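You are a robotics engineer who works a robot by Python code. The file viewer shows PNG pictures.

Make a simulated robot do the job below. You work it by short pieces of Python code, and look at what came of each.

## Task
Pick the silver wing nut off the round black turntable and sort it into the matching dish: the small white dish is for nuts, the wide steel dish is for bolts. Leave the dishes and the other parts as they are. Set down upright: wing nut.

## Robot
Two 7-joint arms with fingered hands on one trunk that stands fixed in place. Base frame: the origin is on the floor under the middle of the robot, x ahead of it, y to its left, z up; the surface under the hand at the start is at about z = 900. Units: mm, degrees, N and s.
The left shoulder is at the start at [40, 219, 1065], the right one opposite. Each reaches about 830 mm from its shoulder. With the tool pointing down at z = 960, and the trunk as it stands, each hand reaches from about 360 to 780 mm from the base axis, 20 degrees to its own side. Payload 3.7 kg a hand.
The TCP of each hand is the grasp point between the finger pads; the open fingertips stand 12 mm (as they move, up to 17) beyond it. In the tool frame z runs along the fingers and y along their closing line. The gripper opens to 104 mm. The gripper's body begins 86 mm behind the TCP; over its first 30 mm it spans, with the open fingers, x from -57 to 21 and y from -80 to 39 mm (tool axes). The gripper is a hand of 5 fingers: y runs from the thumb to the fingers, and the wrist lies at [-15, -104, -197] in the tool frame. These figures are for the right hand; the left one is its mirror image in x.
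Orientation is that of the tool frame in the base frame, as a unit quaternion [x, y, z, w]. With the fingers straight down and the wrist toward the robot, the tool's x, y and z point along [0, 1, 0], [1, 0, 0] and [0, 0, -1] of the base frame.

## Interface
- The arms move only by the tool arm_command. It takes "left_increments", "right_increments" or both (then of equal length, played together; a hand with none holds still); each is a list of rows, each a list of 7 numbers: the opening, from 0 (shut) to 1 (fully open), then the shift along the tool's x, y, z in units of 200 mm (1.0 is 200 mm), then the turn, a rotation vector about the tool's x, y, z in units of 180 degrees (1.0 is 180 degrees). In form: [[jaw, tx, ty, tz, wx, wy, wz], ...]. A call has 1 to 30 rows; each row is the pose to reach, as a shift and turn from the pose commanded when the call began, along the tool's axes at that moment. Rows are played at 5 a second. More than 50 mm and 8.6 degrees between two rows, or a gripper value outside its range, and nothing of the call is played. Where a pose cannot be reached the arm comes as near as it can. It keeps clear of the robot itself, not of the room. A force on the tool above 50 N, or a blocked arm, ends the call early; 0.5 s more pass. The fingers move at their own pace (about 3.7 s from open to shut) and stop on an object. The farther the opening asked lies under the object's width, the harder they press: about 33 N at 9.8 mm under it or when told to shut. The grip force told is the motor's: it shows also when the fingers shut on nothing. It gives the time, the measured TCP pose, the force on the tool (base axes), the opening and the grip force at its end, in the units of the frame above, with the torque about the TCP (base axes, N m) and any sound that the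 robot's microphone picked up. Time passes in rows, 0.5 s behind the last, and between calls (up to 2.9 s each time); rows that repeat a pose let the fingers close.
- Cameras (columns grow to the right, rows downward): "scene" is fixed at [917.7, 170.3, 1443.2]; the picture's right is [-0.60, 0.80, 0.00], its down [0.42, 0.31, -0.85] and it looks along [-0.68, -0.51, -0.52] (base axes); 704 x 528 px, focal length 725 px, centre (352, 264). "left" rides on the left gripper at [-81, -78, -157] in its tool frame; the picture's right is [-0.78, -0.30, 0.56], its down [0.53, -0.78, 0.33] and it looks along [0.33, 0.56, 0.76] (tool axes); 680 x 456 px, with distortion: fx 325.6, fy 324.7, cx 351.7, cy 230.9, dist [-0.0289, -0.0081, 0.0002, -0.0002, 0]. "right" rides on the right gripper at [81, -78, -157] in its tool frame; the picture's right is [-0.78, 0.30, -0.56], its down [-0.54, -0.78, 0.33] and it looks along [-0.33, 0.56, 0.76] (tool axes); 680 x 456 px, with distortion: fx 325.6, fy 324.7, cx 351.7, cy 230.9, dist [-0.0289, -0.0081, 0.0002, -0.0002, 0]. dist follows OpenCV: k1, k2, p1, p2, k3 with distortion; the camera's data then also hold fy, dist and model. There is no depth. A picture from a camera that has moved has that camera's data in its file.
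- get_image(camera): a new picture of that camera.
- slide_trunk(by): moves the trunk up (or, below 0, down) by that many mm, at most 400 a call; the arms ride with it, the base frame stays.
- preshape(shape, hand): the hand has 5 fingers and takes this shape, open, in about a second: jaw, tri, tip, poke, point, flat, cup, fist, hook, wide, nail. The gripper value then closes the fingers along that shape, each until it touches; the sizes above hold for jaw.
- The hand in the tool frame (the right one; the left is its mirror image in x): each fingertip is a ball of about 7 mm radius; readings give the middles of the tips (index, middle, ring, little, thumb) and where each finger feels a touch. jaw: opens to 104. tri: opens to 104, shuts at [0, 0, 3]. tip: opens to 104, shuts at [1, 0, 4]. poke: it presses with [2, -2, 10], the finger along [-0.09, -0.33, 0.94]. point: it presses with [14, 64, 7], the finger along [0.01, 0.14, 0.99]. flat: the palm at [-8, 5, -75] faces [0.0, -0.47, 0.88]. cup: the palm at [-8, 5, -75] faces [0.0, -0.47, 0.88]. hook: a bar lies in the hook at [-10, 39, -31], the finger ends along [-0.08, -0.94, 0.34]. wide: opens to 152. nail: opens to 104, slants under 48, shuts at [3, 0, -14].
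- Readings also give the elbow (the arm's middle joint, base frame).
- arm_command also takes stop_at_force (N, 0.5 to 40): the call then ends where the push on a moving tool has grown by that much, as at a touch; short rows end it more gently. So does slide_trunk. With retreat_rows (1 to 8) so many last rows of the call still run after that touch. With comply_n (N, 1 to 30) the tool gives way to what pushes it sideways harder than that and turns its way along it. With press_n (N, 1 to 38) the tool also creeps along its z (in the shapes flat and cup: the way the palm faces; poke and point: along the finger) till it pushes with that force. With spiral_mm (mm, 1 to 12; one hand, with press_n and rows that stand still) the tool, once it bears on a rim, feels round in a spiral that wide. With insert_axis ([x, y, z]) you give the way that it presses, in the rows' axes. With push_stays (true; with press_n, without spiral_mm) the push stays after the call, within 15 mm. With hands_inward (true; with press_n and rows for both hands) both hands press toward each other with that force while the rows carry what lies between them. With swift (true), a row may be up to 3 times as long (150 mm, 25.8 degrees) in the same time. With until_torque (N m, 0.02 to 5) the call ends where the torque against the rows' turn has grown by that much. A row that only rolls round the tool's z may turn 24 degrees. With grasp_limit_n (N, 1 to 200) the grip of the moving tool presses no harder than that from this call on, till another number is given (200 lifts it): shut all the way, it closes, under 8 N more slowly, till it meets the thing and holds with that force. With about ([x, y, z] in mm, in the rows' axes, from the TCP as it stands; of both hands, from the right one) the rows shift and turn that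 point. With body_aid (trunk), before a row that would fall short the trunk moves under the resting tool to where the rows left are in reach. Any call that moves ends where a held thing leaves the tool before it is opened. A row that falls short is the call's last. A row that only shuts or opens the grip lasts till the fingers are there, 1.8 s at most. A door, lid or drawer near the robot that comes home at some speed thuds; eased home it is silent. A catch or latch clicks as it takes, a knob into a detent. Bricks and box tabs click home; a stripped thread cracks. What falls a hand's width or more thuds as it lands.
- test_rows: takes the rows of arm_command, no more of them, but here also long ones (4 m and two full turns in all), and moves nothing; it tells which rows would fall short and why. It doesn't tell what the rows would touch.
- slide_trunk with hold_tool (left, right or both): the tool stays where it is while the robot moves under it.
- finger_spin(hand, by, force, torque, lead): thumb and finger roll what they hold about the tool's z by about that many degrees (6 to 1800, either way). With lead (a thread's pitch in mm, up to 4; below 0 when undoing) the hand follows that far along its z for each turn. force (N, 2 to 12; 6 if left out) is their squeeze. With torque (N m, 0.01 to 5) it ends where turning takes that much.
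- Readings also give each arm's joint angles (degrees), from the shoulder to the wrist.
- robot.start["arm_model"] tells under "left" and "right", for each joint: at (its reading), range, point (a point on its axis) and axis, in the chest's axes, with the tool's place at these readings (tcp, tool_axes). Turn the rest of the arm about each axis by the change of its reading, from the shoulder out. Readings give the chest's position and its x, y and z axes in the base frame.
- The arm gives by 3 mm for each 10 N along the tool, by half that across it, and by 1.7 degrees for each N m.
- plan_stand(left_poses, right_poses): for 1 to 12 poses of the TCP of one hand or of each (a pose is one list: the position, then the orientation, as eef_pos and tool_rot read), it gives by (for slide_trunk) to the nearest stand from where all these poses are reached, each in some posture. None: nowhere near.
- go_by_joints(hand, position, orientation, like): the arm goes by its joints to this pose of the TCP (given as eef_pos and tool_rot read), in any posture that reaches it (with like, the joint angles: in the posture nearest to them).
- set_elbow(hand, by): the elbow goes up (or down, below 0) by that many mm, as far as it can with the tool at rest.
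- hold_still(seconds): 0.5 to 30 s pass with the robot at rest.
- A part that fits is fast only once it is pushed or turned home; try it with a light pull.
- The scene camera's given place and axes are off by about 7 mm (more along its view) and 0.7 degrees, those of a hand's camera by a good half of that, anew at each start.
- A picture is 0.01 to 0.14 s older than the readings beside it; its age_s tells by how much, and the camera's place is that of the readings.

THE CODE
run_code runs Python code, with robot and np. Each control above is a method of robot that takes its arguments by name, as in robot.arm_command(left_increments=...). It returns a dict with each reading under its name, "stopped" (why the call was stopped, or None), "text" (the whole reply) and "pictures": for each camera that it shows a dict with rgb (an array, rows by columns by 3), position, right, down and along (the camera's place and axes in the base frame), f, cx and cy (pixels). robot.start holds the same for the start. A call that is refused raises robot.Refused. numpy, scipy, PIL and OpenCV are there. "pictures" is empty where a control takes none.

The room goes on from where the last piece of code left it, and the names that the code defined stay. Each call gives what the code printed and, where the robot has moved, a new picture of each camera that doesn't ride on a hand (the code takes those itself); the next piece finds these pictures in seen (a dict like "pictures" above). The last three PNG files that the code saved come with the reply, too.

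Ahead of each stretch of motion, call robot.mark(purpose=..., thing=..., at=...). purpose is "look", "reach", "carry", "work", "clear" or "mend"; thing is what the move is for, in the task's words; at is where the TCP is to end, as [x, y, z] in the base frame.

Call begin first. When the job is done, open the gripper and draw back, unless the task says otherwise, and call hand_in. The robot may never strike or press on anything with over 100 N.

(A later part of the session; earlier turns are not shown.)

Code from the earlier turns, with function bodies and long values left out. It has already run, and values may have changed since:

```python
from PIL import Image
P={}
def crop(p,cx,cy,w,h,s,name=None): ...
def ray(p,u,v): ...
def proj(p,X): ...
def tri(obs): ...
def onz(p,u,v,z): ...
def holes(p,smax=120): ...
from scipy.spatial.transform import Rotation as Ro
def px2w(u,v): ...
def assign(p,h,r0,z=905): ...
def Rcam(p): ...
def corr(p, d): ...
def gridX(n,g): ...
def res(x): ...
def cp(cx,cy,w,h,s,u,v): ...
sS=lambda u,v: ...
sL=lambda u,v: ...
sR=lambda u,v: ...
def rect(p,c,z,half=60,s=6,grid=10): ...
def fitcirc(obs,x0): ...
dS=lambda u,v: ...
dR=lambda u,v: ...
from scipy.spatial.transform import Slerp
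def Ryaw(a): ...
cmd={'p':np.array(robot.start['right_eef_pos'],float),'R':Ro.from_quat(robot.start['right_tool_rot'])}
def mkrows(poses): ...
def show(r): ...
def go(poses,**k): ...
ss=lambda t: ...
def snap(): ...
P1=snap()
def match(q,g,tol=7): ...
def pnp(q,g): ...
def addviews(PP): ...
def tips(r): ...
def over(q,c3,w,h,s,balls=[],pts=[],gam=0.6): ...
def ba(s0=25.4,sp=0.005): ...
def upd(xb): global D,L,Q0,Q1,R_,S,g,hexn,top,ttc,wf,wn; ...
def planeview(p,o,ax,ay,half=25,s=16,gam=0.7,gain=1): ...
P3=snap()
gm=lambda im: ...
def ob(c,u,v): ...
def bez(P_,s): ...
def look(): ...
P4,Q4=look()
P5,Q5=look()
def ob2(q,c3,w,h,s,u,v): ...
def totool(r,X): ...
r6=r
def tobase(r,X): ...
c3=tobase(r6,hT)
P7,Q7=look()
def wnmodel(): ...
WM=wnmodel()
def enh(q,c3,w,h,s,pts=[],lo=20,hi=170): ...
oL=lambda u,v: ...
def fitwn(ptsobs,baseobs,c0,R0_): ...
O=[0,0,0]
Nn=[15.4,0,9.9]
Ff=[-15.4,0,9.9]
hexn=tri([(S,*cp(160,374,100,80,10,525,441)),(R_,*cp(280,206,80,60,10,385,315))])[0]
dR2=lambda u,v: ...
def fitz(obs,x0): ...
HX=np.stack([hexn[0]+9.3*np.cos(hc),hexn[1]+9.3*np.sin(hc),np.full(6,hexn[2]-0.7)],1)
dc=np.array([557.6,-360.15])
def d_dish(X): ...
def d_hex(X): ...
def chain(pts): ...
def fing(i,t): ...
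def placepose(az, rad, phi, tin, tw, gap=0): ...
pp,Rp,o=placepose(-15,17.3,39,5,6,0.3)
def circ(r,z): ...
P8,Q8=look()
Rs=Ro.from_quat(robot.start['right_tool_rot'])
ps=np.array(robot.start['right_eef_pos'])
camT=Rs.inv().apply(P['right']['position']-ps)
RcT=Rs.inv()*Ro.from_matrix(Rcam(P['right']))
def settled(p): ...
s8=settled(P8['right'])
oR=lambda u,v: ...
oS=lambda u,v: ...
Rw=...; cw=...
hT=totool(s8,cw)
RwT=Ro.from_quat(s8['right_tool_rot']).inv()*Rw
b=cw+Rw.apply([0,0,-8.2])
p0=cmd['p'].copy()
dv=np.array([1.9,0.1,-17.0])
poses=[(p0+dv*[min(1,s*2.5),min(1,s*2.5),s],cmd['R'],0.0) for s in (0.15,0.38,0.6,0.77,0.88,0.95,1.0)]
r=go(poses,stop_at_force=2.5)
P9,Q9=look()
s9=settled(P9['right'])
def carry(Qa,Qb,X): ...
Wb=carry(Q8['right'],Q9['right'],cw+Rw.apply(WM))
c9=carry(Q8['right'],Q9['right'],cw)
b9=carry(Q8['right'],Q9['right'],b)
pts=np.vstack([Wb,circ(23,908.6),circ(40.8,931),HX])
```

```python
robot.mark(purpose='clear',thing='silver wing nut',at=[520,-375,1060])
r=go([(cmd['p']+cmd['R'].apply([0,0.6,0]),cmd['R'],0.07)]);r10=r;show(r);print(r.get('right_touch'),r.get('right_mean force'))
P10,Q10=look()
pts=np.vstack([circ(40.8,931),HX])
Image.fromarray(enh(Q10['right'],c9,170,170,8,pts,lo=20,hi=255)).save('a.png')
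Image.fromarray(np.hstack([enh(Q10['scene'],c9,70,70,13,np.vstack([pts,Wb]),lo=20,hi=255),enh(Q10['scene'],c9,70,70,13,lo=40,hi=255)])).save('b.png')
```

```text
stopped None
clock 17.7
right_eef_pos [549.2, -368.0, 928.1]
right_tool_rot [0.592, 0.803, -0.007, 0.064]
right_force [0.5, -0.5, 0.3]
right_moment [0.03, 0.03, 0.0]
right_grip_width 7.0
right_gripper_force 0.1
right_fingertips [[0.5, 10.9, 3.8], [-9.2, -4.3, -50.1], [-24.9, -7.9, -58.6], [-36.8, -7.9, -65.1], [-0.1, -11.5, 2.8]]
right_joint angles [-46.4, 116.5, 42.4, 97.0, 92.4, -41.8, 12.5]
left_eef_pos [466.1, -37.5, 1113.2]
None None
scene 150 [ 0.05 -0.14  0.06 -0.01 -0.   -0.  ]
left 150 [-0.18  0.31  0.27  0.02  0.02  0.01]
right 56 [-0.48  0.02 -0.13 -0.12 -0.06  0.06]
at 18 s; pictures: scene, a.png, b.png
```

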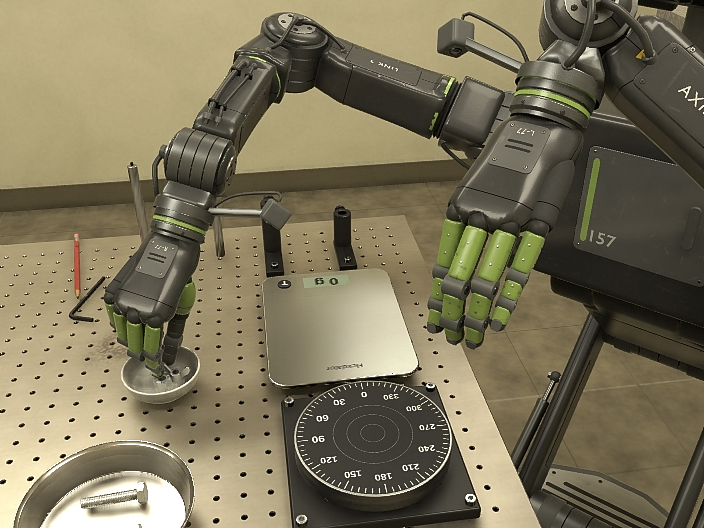

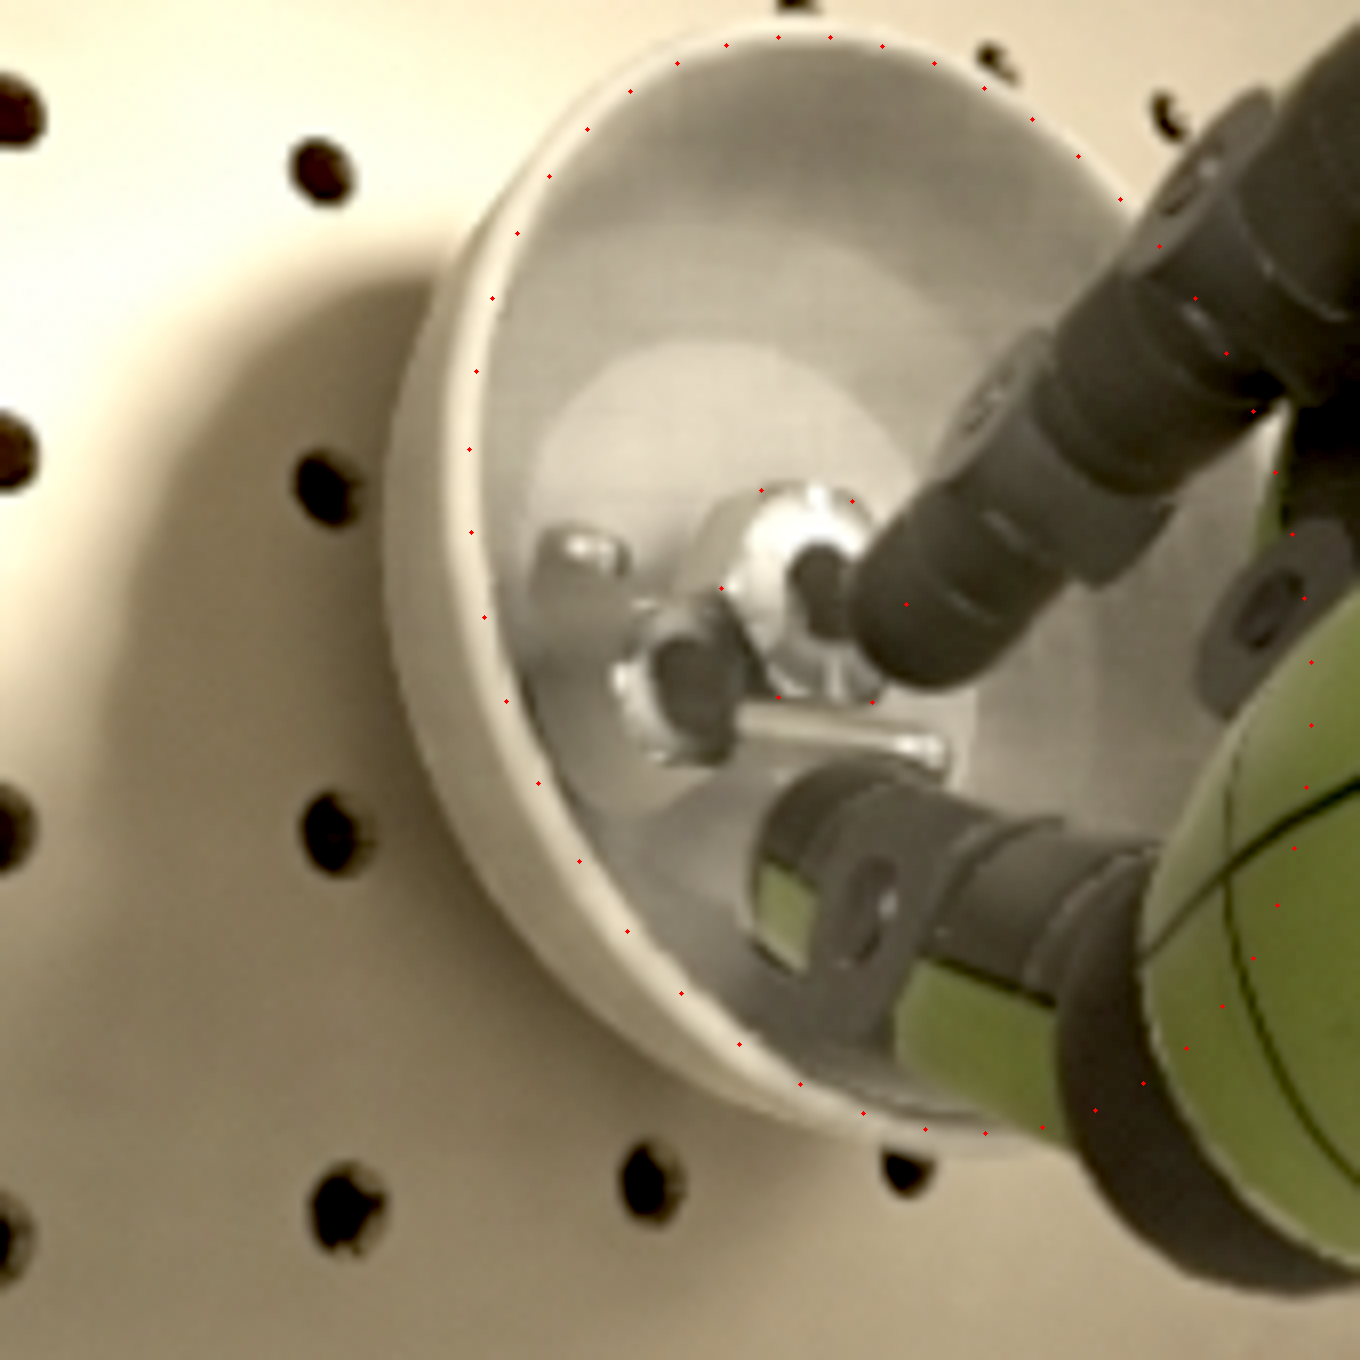

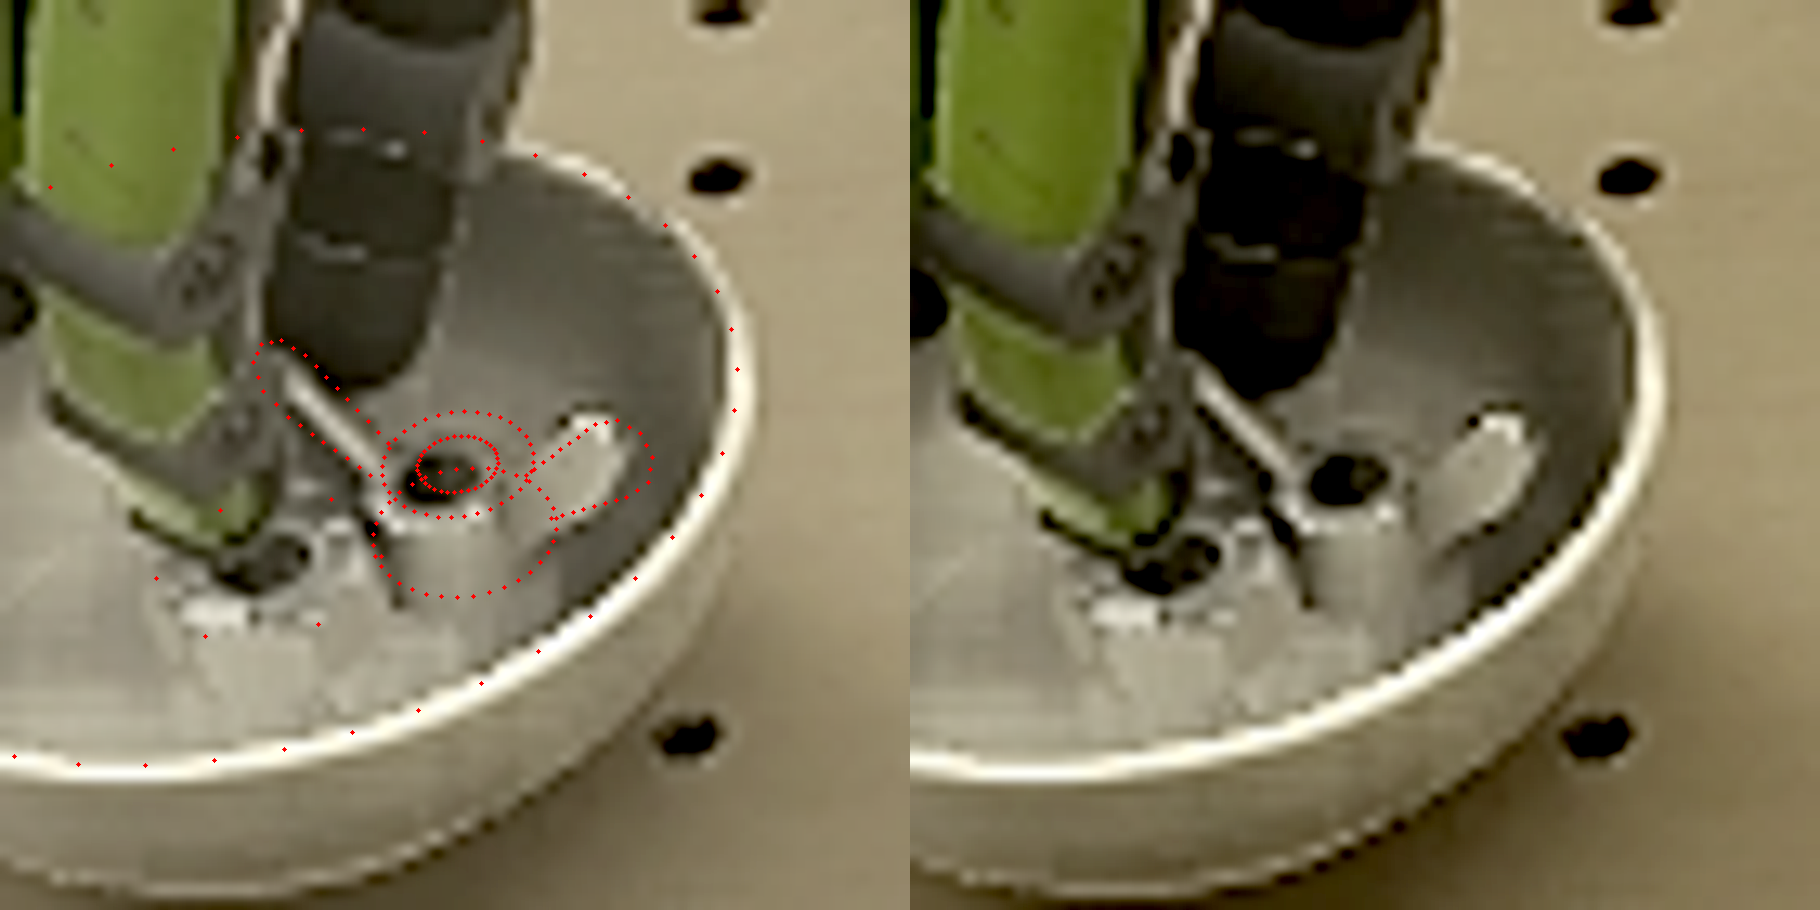

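```python
oR=lambda u,v:ob2(Q10['right'],c9,170,170,8,u,v);oS=lambda u,v:ob2(Q10['scene'],c9,70,70,13,u,v)
print(tri([oR(688,682),oS(438,479)]),tri([oR(588,543),oS(592,423)]))
cf,Rf=fitwn([(O,oR(688,682),.4),(O,oS(438,479),.4),(Nn,oR(588,543),1),(Nn,oS(592,424),.5),(Ff,oR(915,745),1)],
 [oR(610,815),oR(660,803),oR(550,760)],c9,Rw)
ax=Rf.apply([0,0,1]);print('tilt',np.degrees(np.arccos(ax[2])),ax,Rf.as_euler('xyz',degrees=True))
bf=cf+Rf.apply([0,0,-8.2]);Wf=cf+Rf.apply(WM);print(bf,np.linalg.norm(bf[:2]-dc),d_dish(Wf[:108]).min(),d_dish(Wf[108:]).min(),d_hex(Wf[:108]).min(),d_hex(Wf[108:]).min(),Wf[:,2].min())
Image.fromarray(np.hstack([enh(Q10['right'],c9,70,70,13,Wf,lo=20,hi=255),enh(Q10['scene'],c9,70,70,13,Wf,lo=20,hi=255)])).save('b.png')
Image.fromarray(np.hstack([enh(Q9['right'],c9,70,70,13,lo=20,hi=220),enh(Q10['right'],c9,70,70,13,lo=20,hi=220)])).save('a.png')
```

```text
(array([ 542.3, -355.7,  917.6]), [0.1, 0.1]) (array([ 536.7, -340.5,  927.3]), [0.4, 0.4])
[ 542.04 -355.53  917.45   -0.75   -4.25   -1.89] [0.23 0.21 0.34 1.77 1.36 1.55] [-0.9  0.7  1.   0.2  1.   0.4  0.1  0.7  1.9 -0.1  1.2  0.3  0.3]
tilt 2.8060829598948254 [0.03 0.04 1.  ] [  2.53   1.22 110.81]
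[ 541.77 -355.83  909.26] 16.413423562076474 0.15447384723874766 4.457242127880071 0.6359085864736116 3.3435312342052192 908.8837492097716
at 18 s; pictures: b.png, a.png
```

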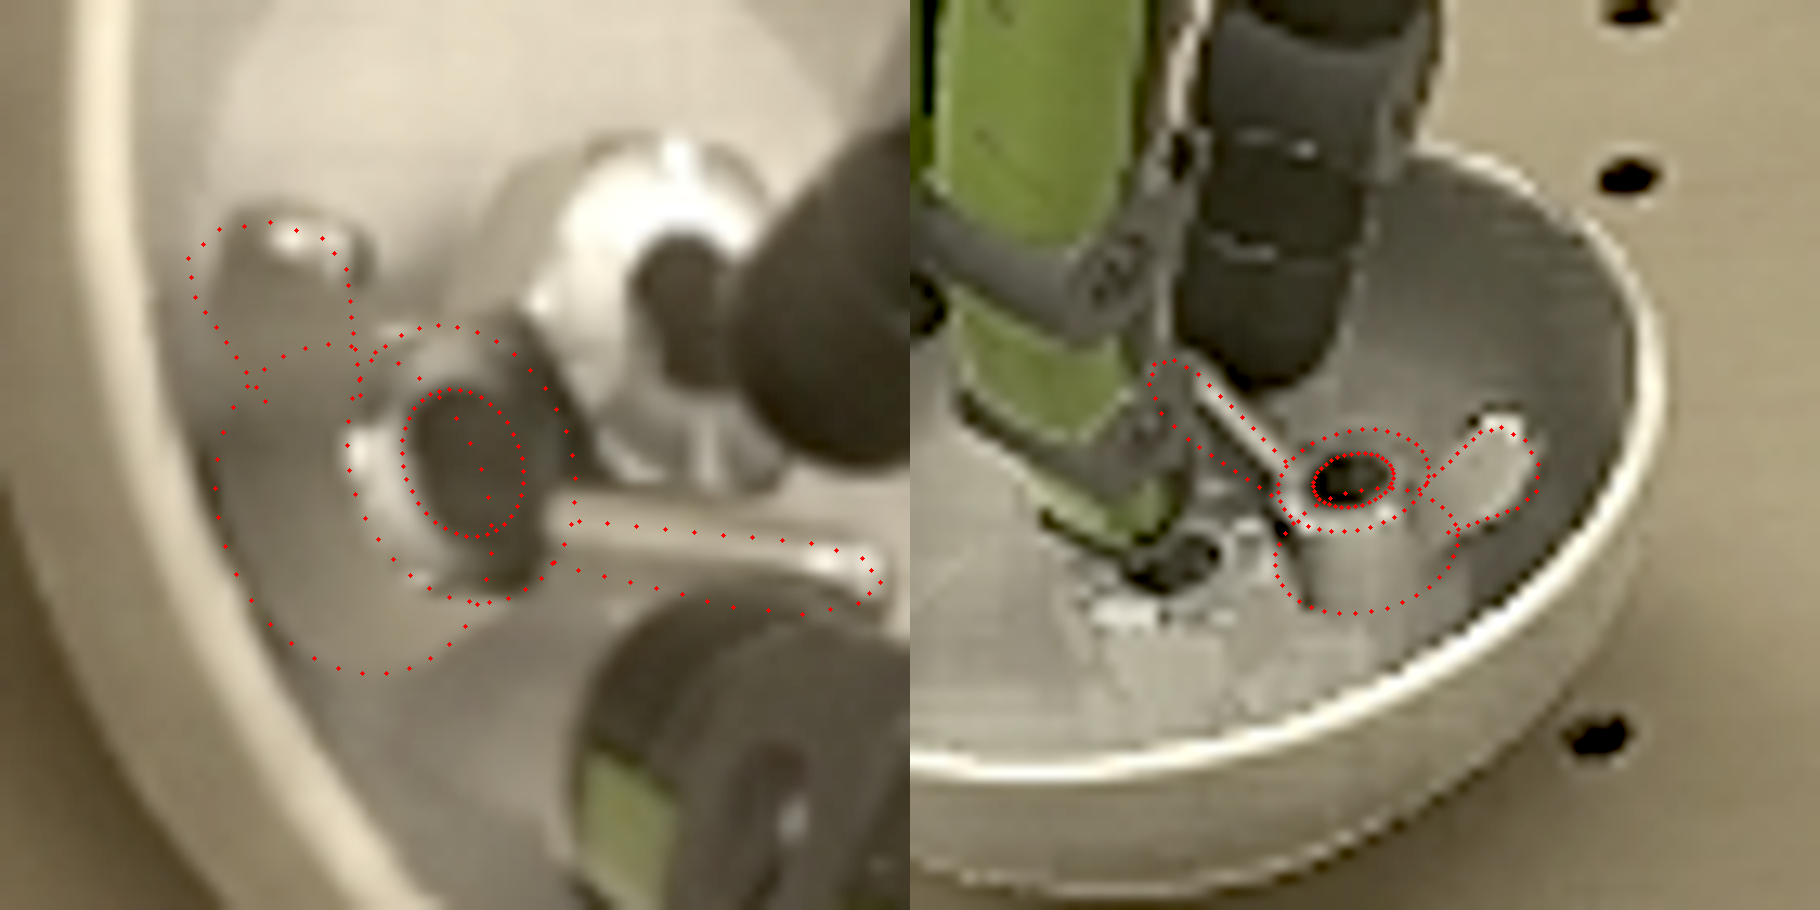

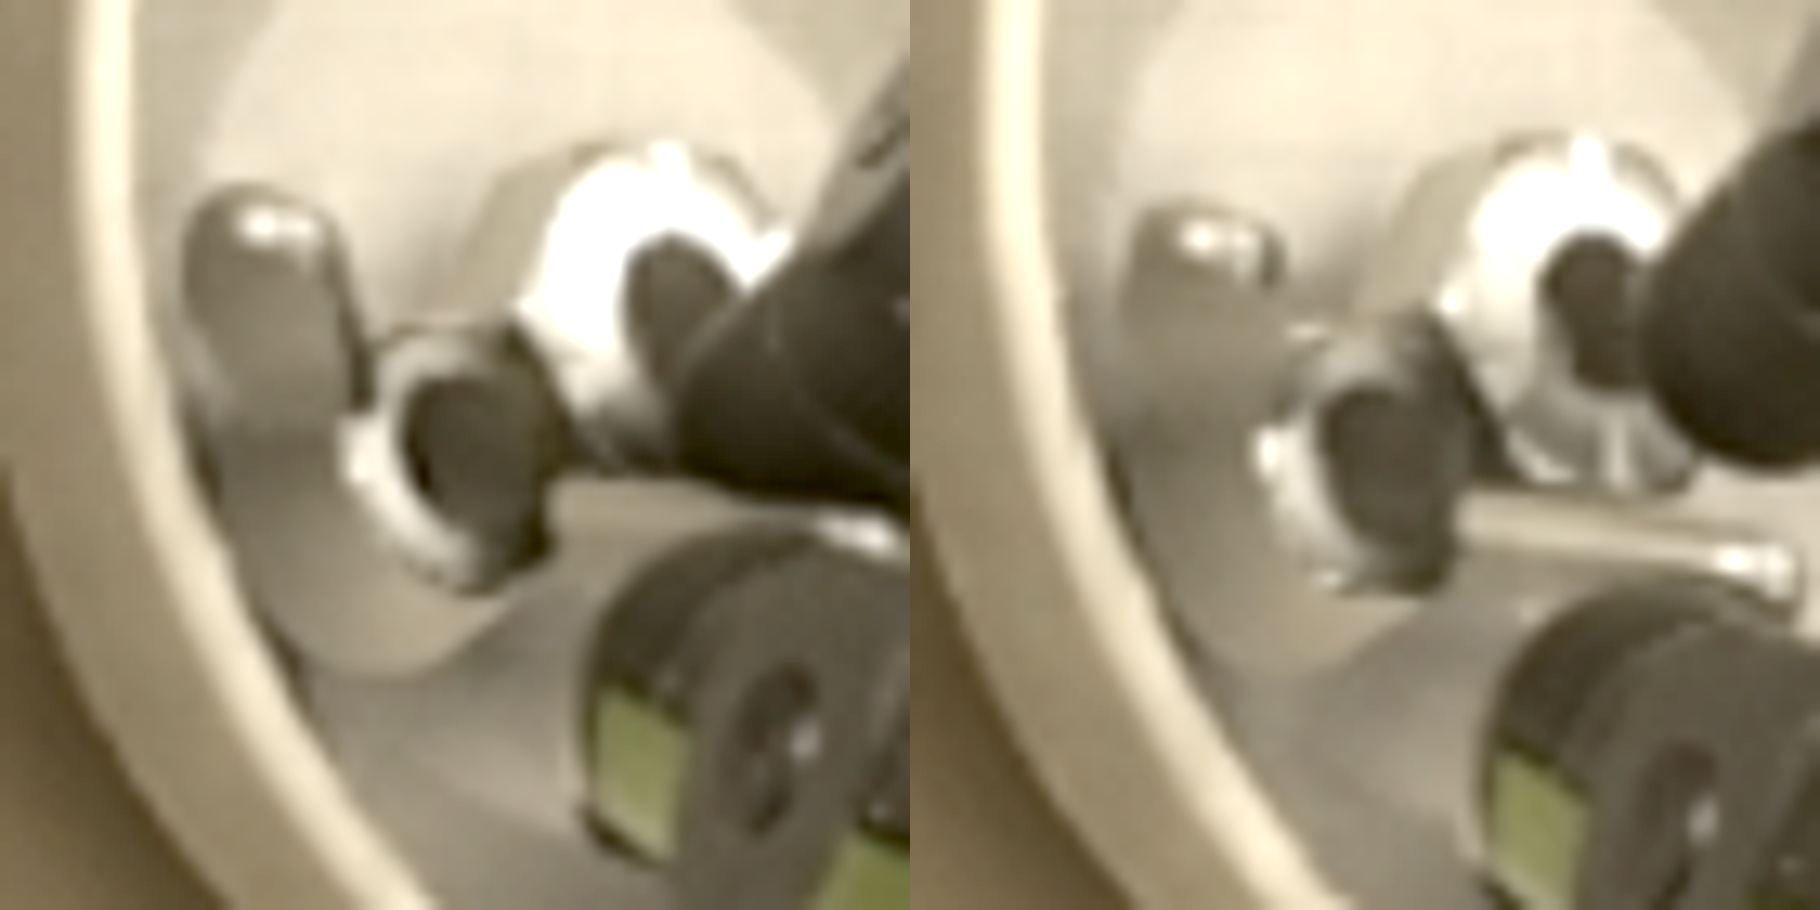

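```python
end=np.array([505,-365,1090.])
robot.mark(purpose='clear',thing='silver wing nut',at=end.tolist())
p0=cmd['p'].copy();sl=Slerp([0,1],Ro.concatenate([cmd['R'],Ryaw(15)]));N=18
ctrl=[p0,p0+[2,1,55],p0+[0,0,120],end];poses=[]
for i in range(1,N+1):
    p=bez(ctrl,ss(i/N));k=np.clip((i-4)/(N-4),0,1)
    poses.append((p,sl(ss(k)),0.07+0.93*min(1,k*1.1)))
r=go(poses);r11=r;show(r)
P11,Q11=look()
pts=np.vstack([circ(40.8,931),HX,Wf])
Image.fromarray(np.hstack([enh(Q11['right'],hexn,90,100,10,pts,lo=60,hi=270),enh(Q11['right'],hexn,90,100,10,lo=80,hi=290)])).save('a.png')
Image.fromarray(np.hstack([enh(Q11['scene'],hexn,90,80,10,pts,lo=60,hi=270),enh(Q11['scene'],hexn,90,80,10,lo=80,hi=290)])).save('b.png')
im=Image.fromarray(P11['right']['rgb']);im.resize((im.width*2,im.height*2),Image.LANCZOS).save('right.png')
```

```text
stopped None
clock 21.6
right_eef_pos [504.4, -364.9, 1090.0]
right_tool_rot [0.61, 0.792, 0.002, 0.002]
right_force [0.9, -0.9, -0.6]
right_moment [-0.01, 0.01, -0.03]
right_grip_width 99.2
right_gripper_force 0.1
right_fingertips [[-0.5, 58.4, 2.2], [-9.2, -3.9, -46.7], [-24.9, -7.4, -55.9], [-35.6, -7.9, -61.6], [0.5, -58.8, 1.6]]
right_joint angles [-31.0, 118.9, 51.1, 88.4, 110.5, -68.6, 6.8]
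left_eef_pos [466.1, -37.5, 1113.3]
scene 177 [-0.05 -0.03 -0.02 -0.    0.   -0.  ]
left 151 [-0.17  0.26  0.28  0.02  0.02  0.01]
right 192 [ 0.28  0.14  0.18 -0.01  0.02 -0.04]
at 22 s; pictures: scene, a.png, b.png, right.png
```

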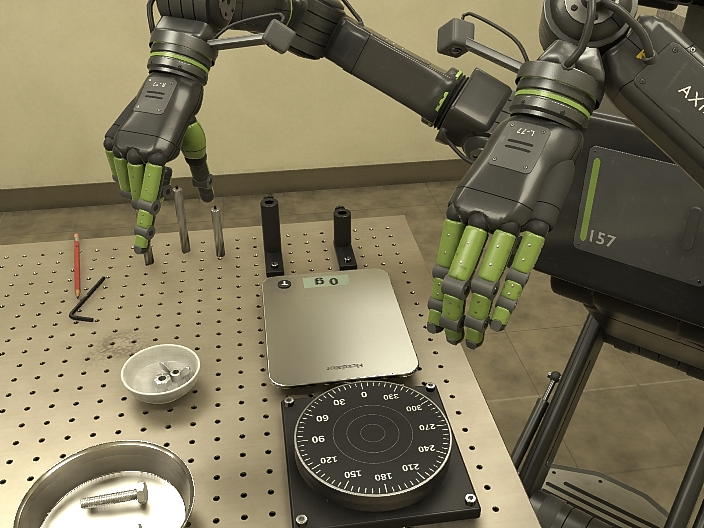

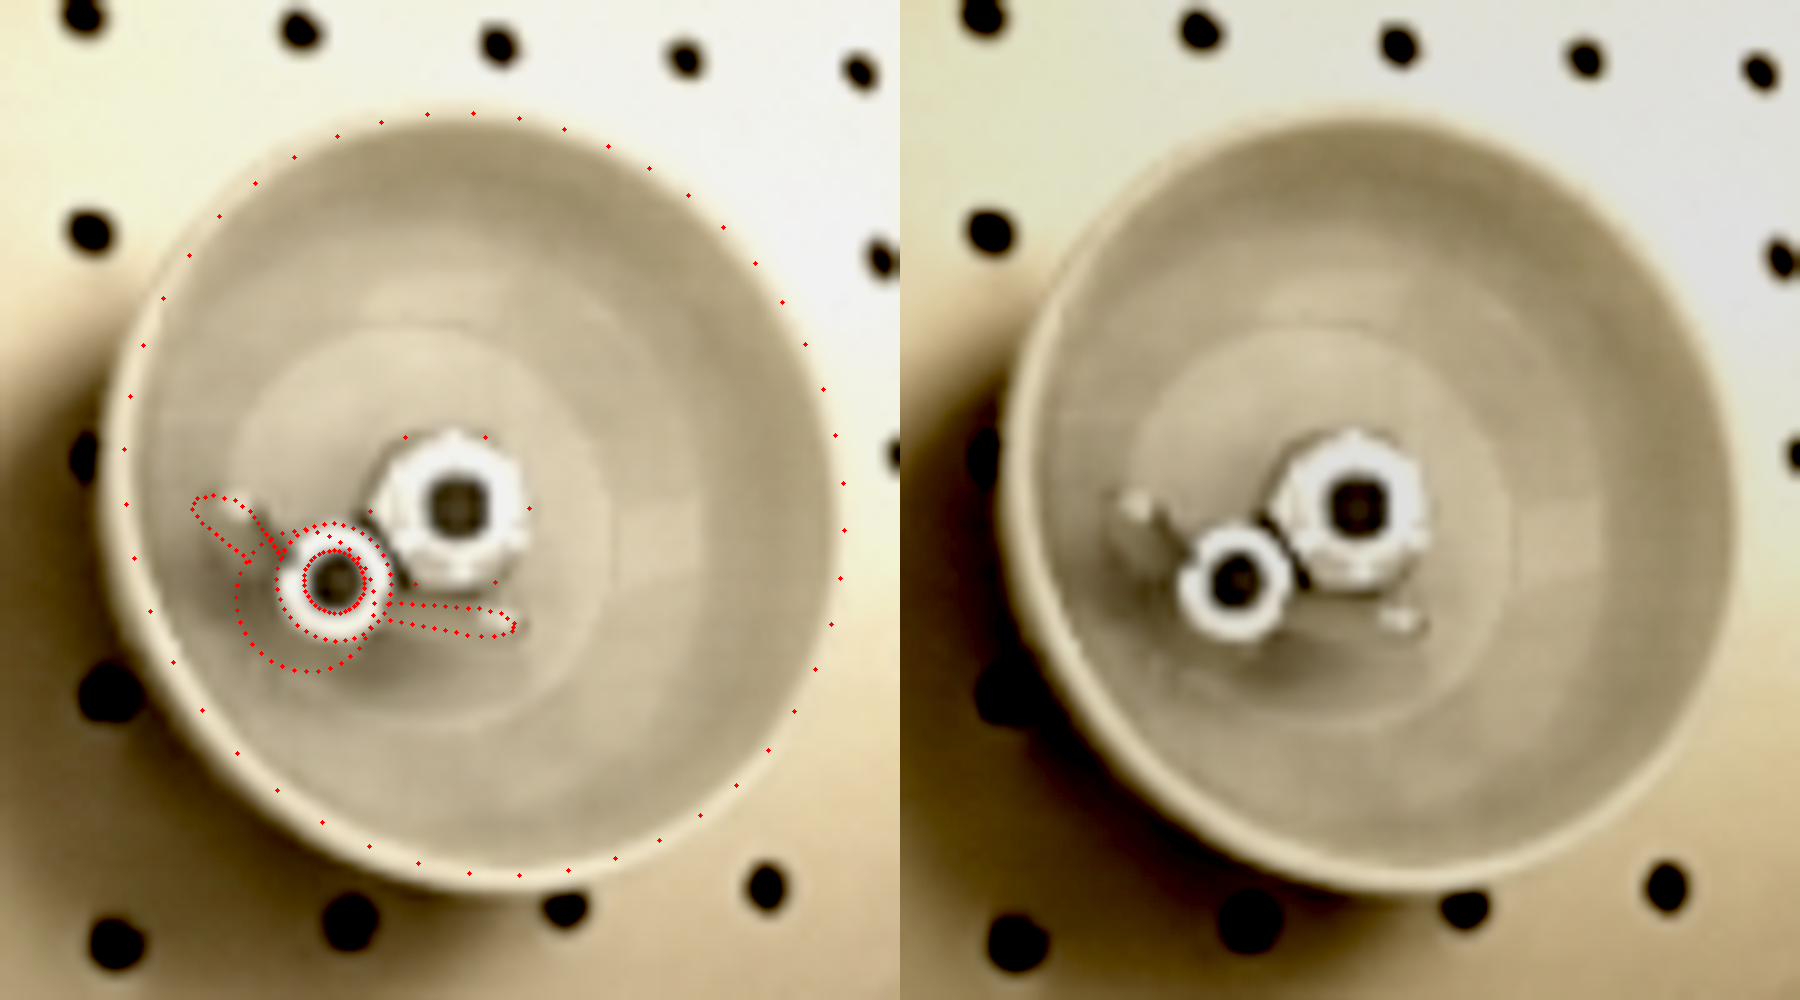

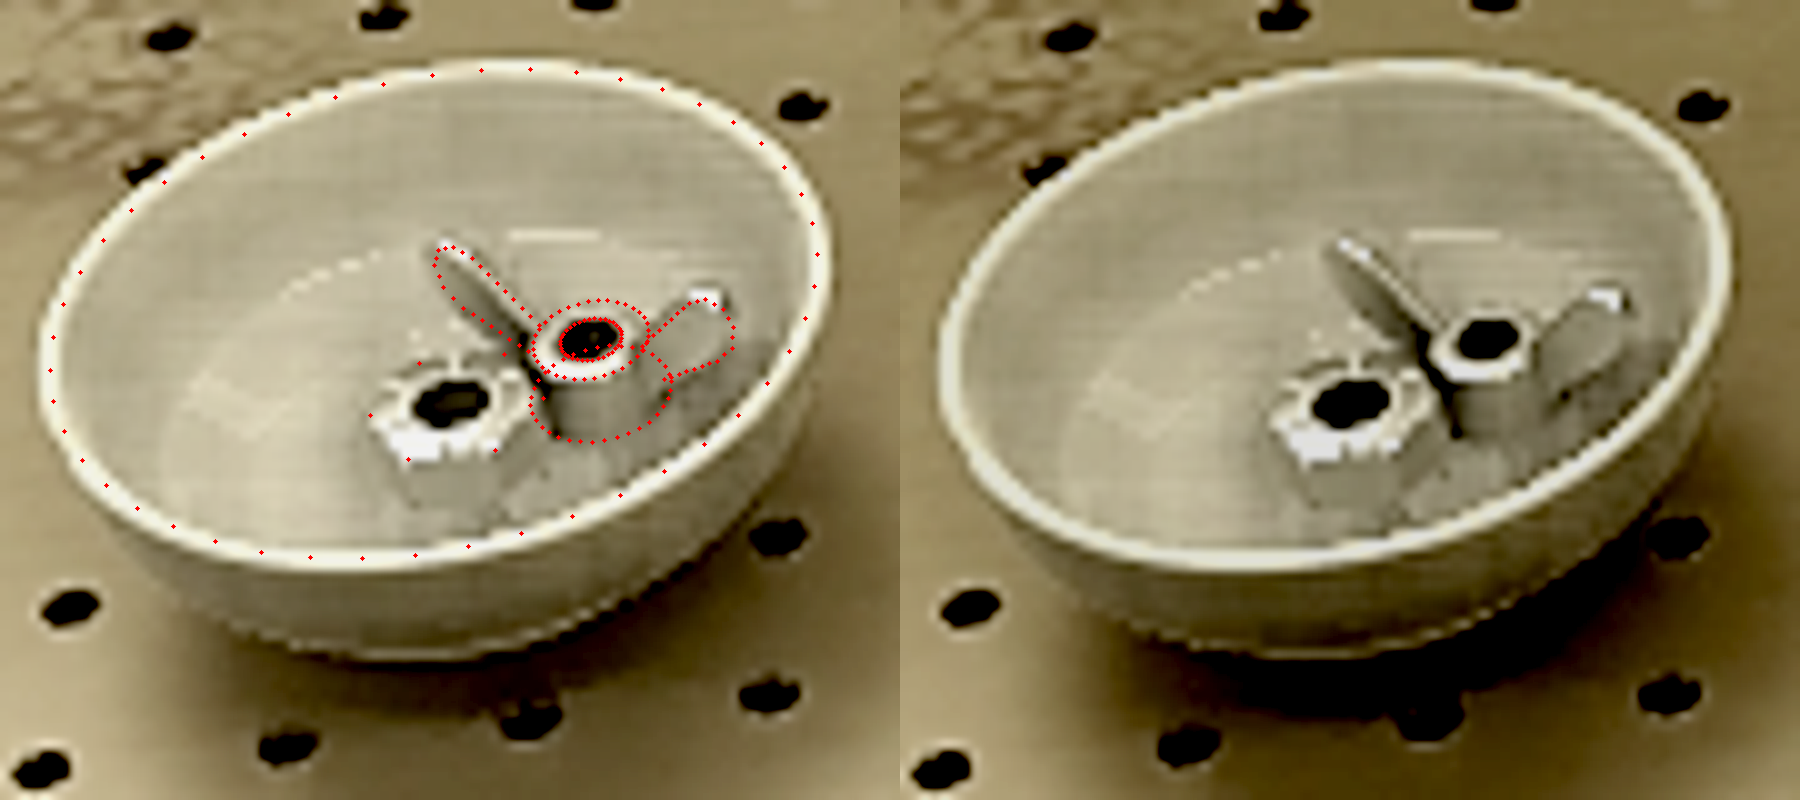

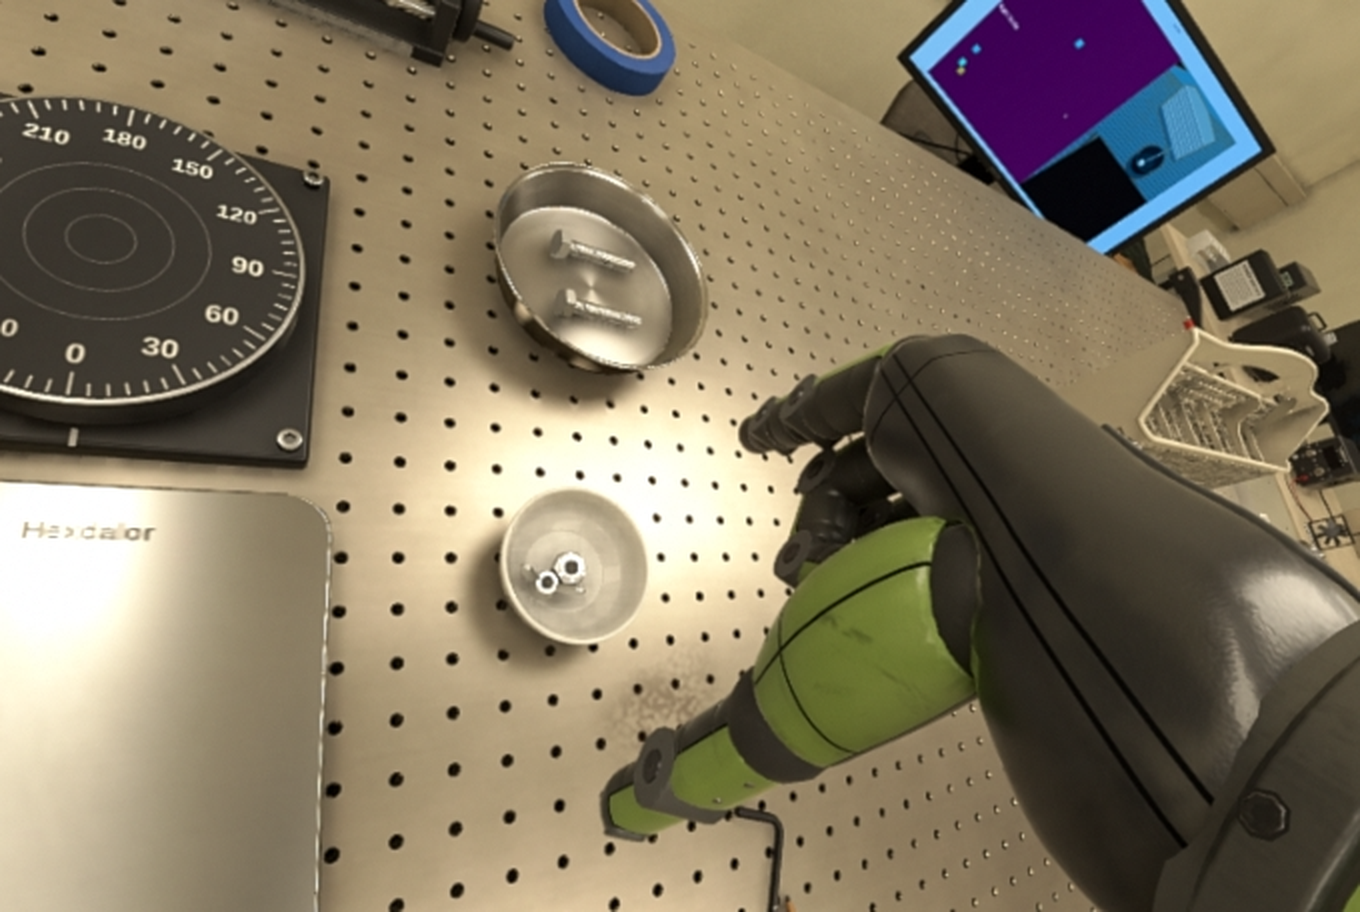

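Request:
hand_in()

```text
Handed in.
```

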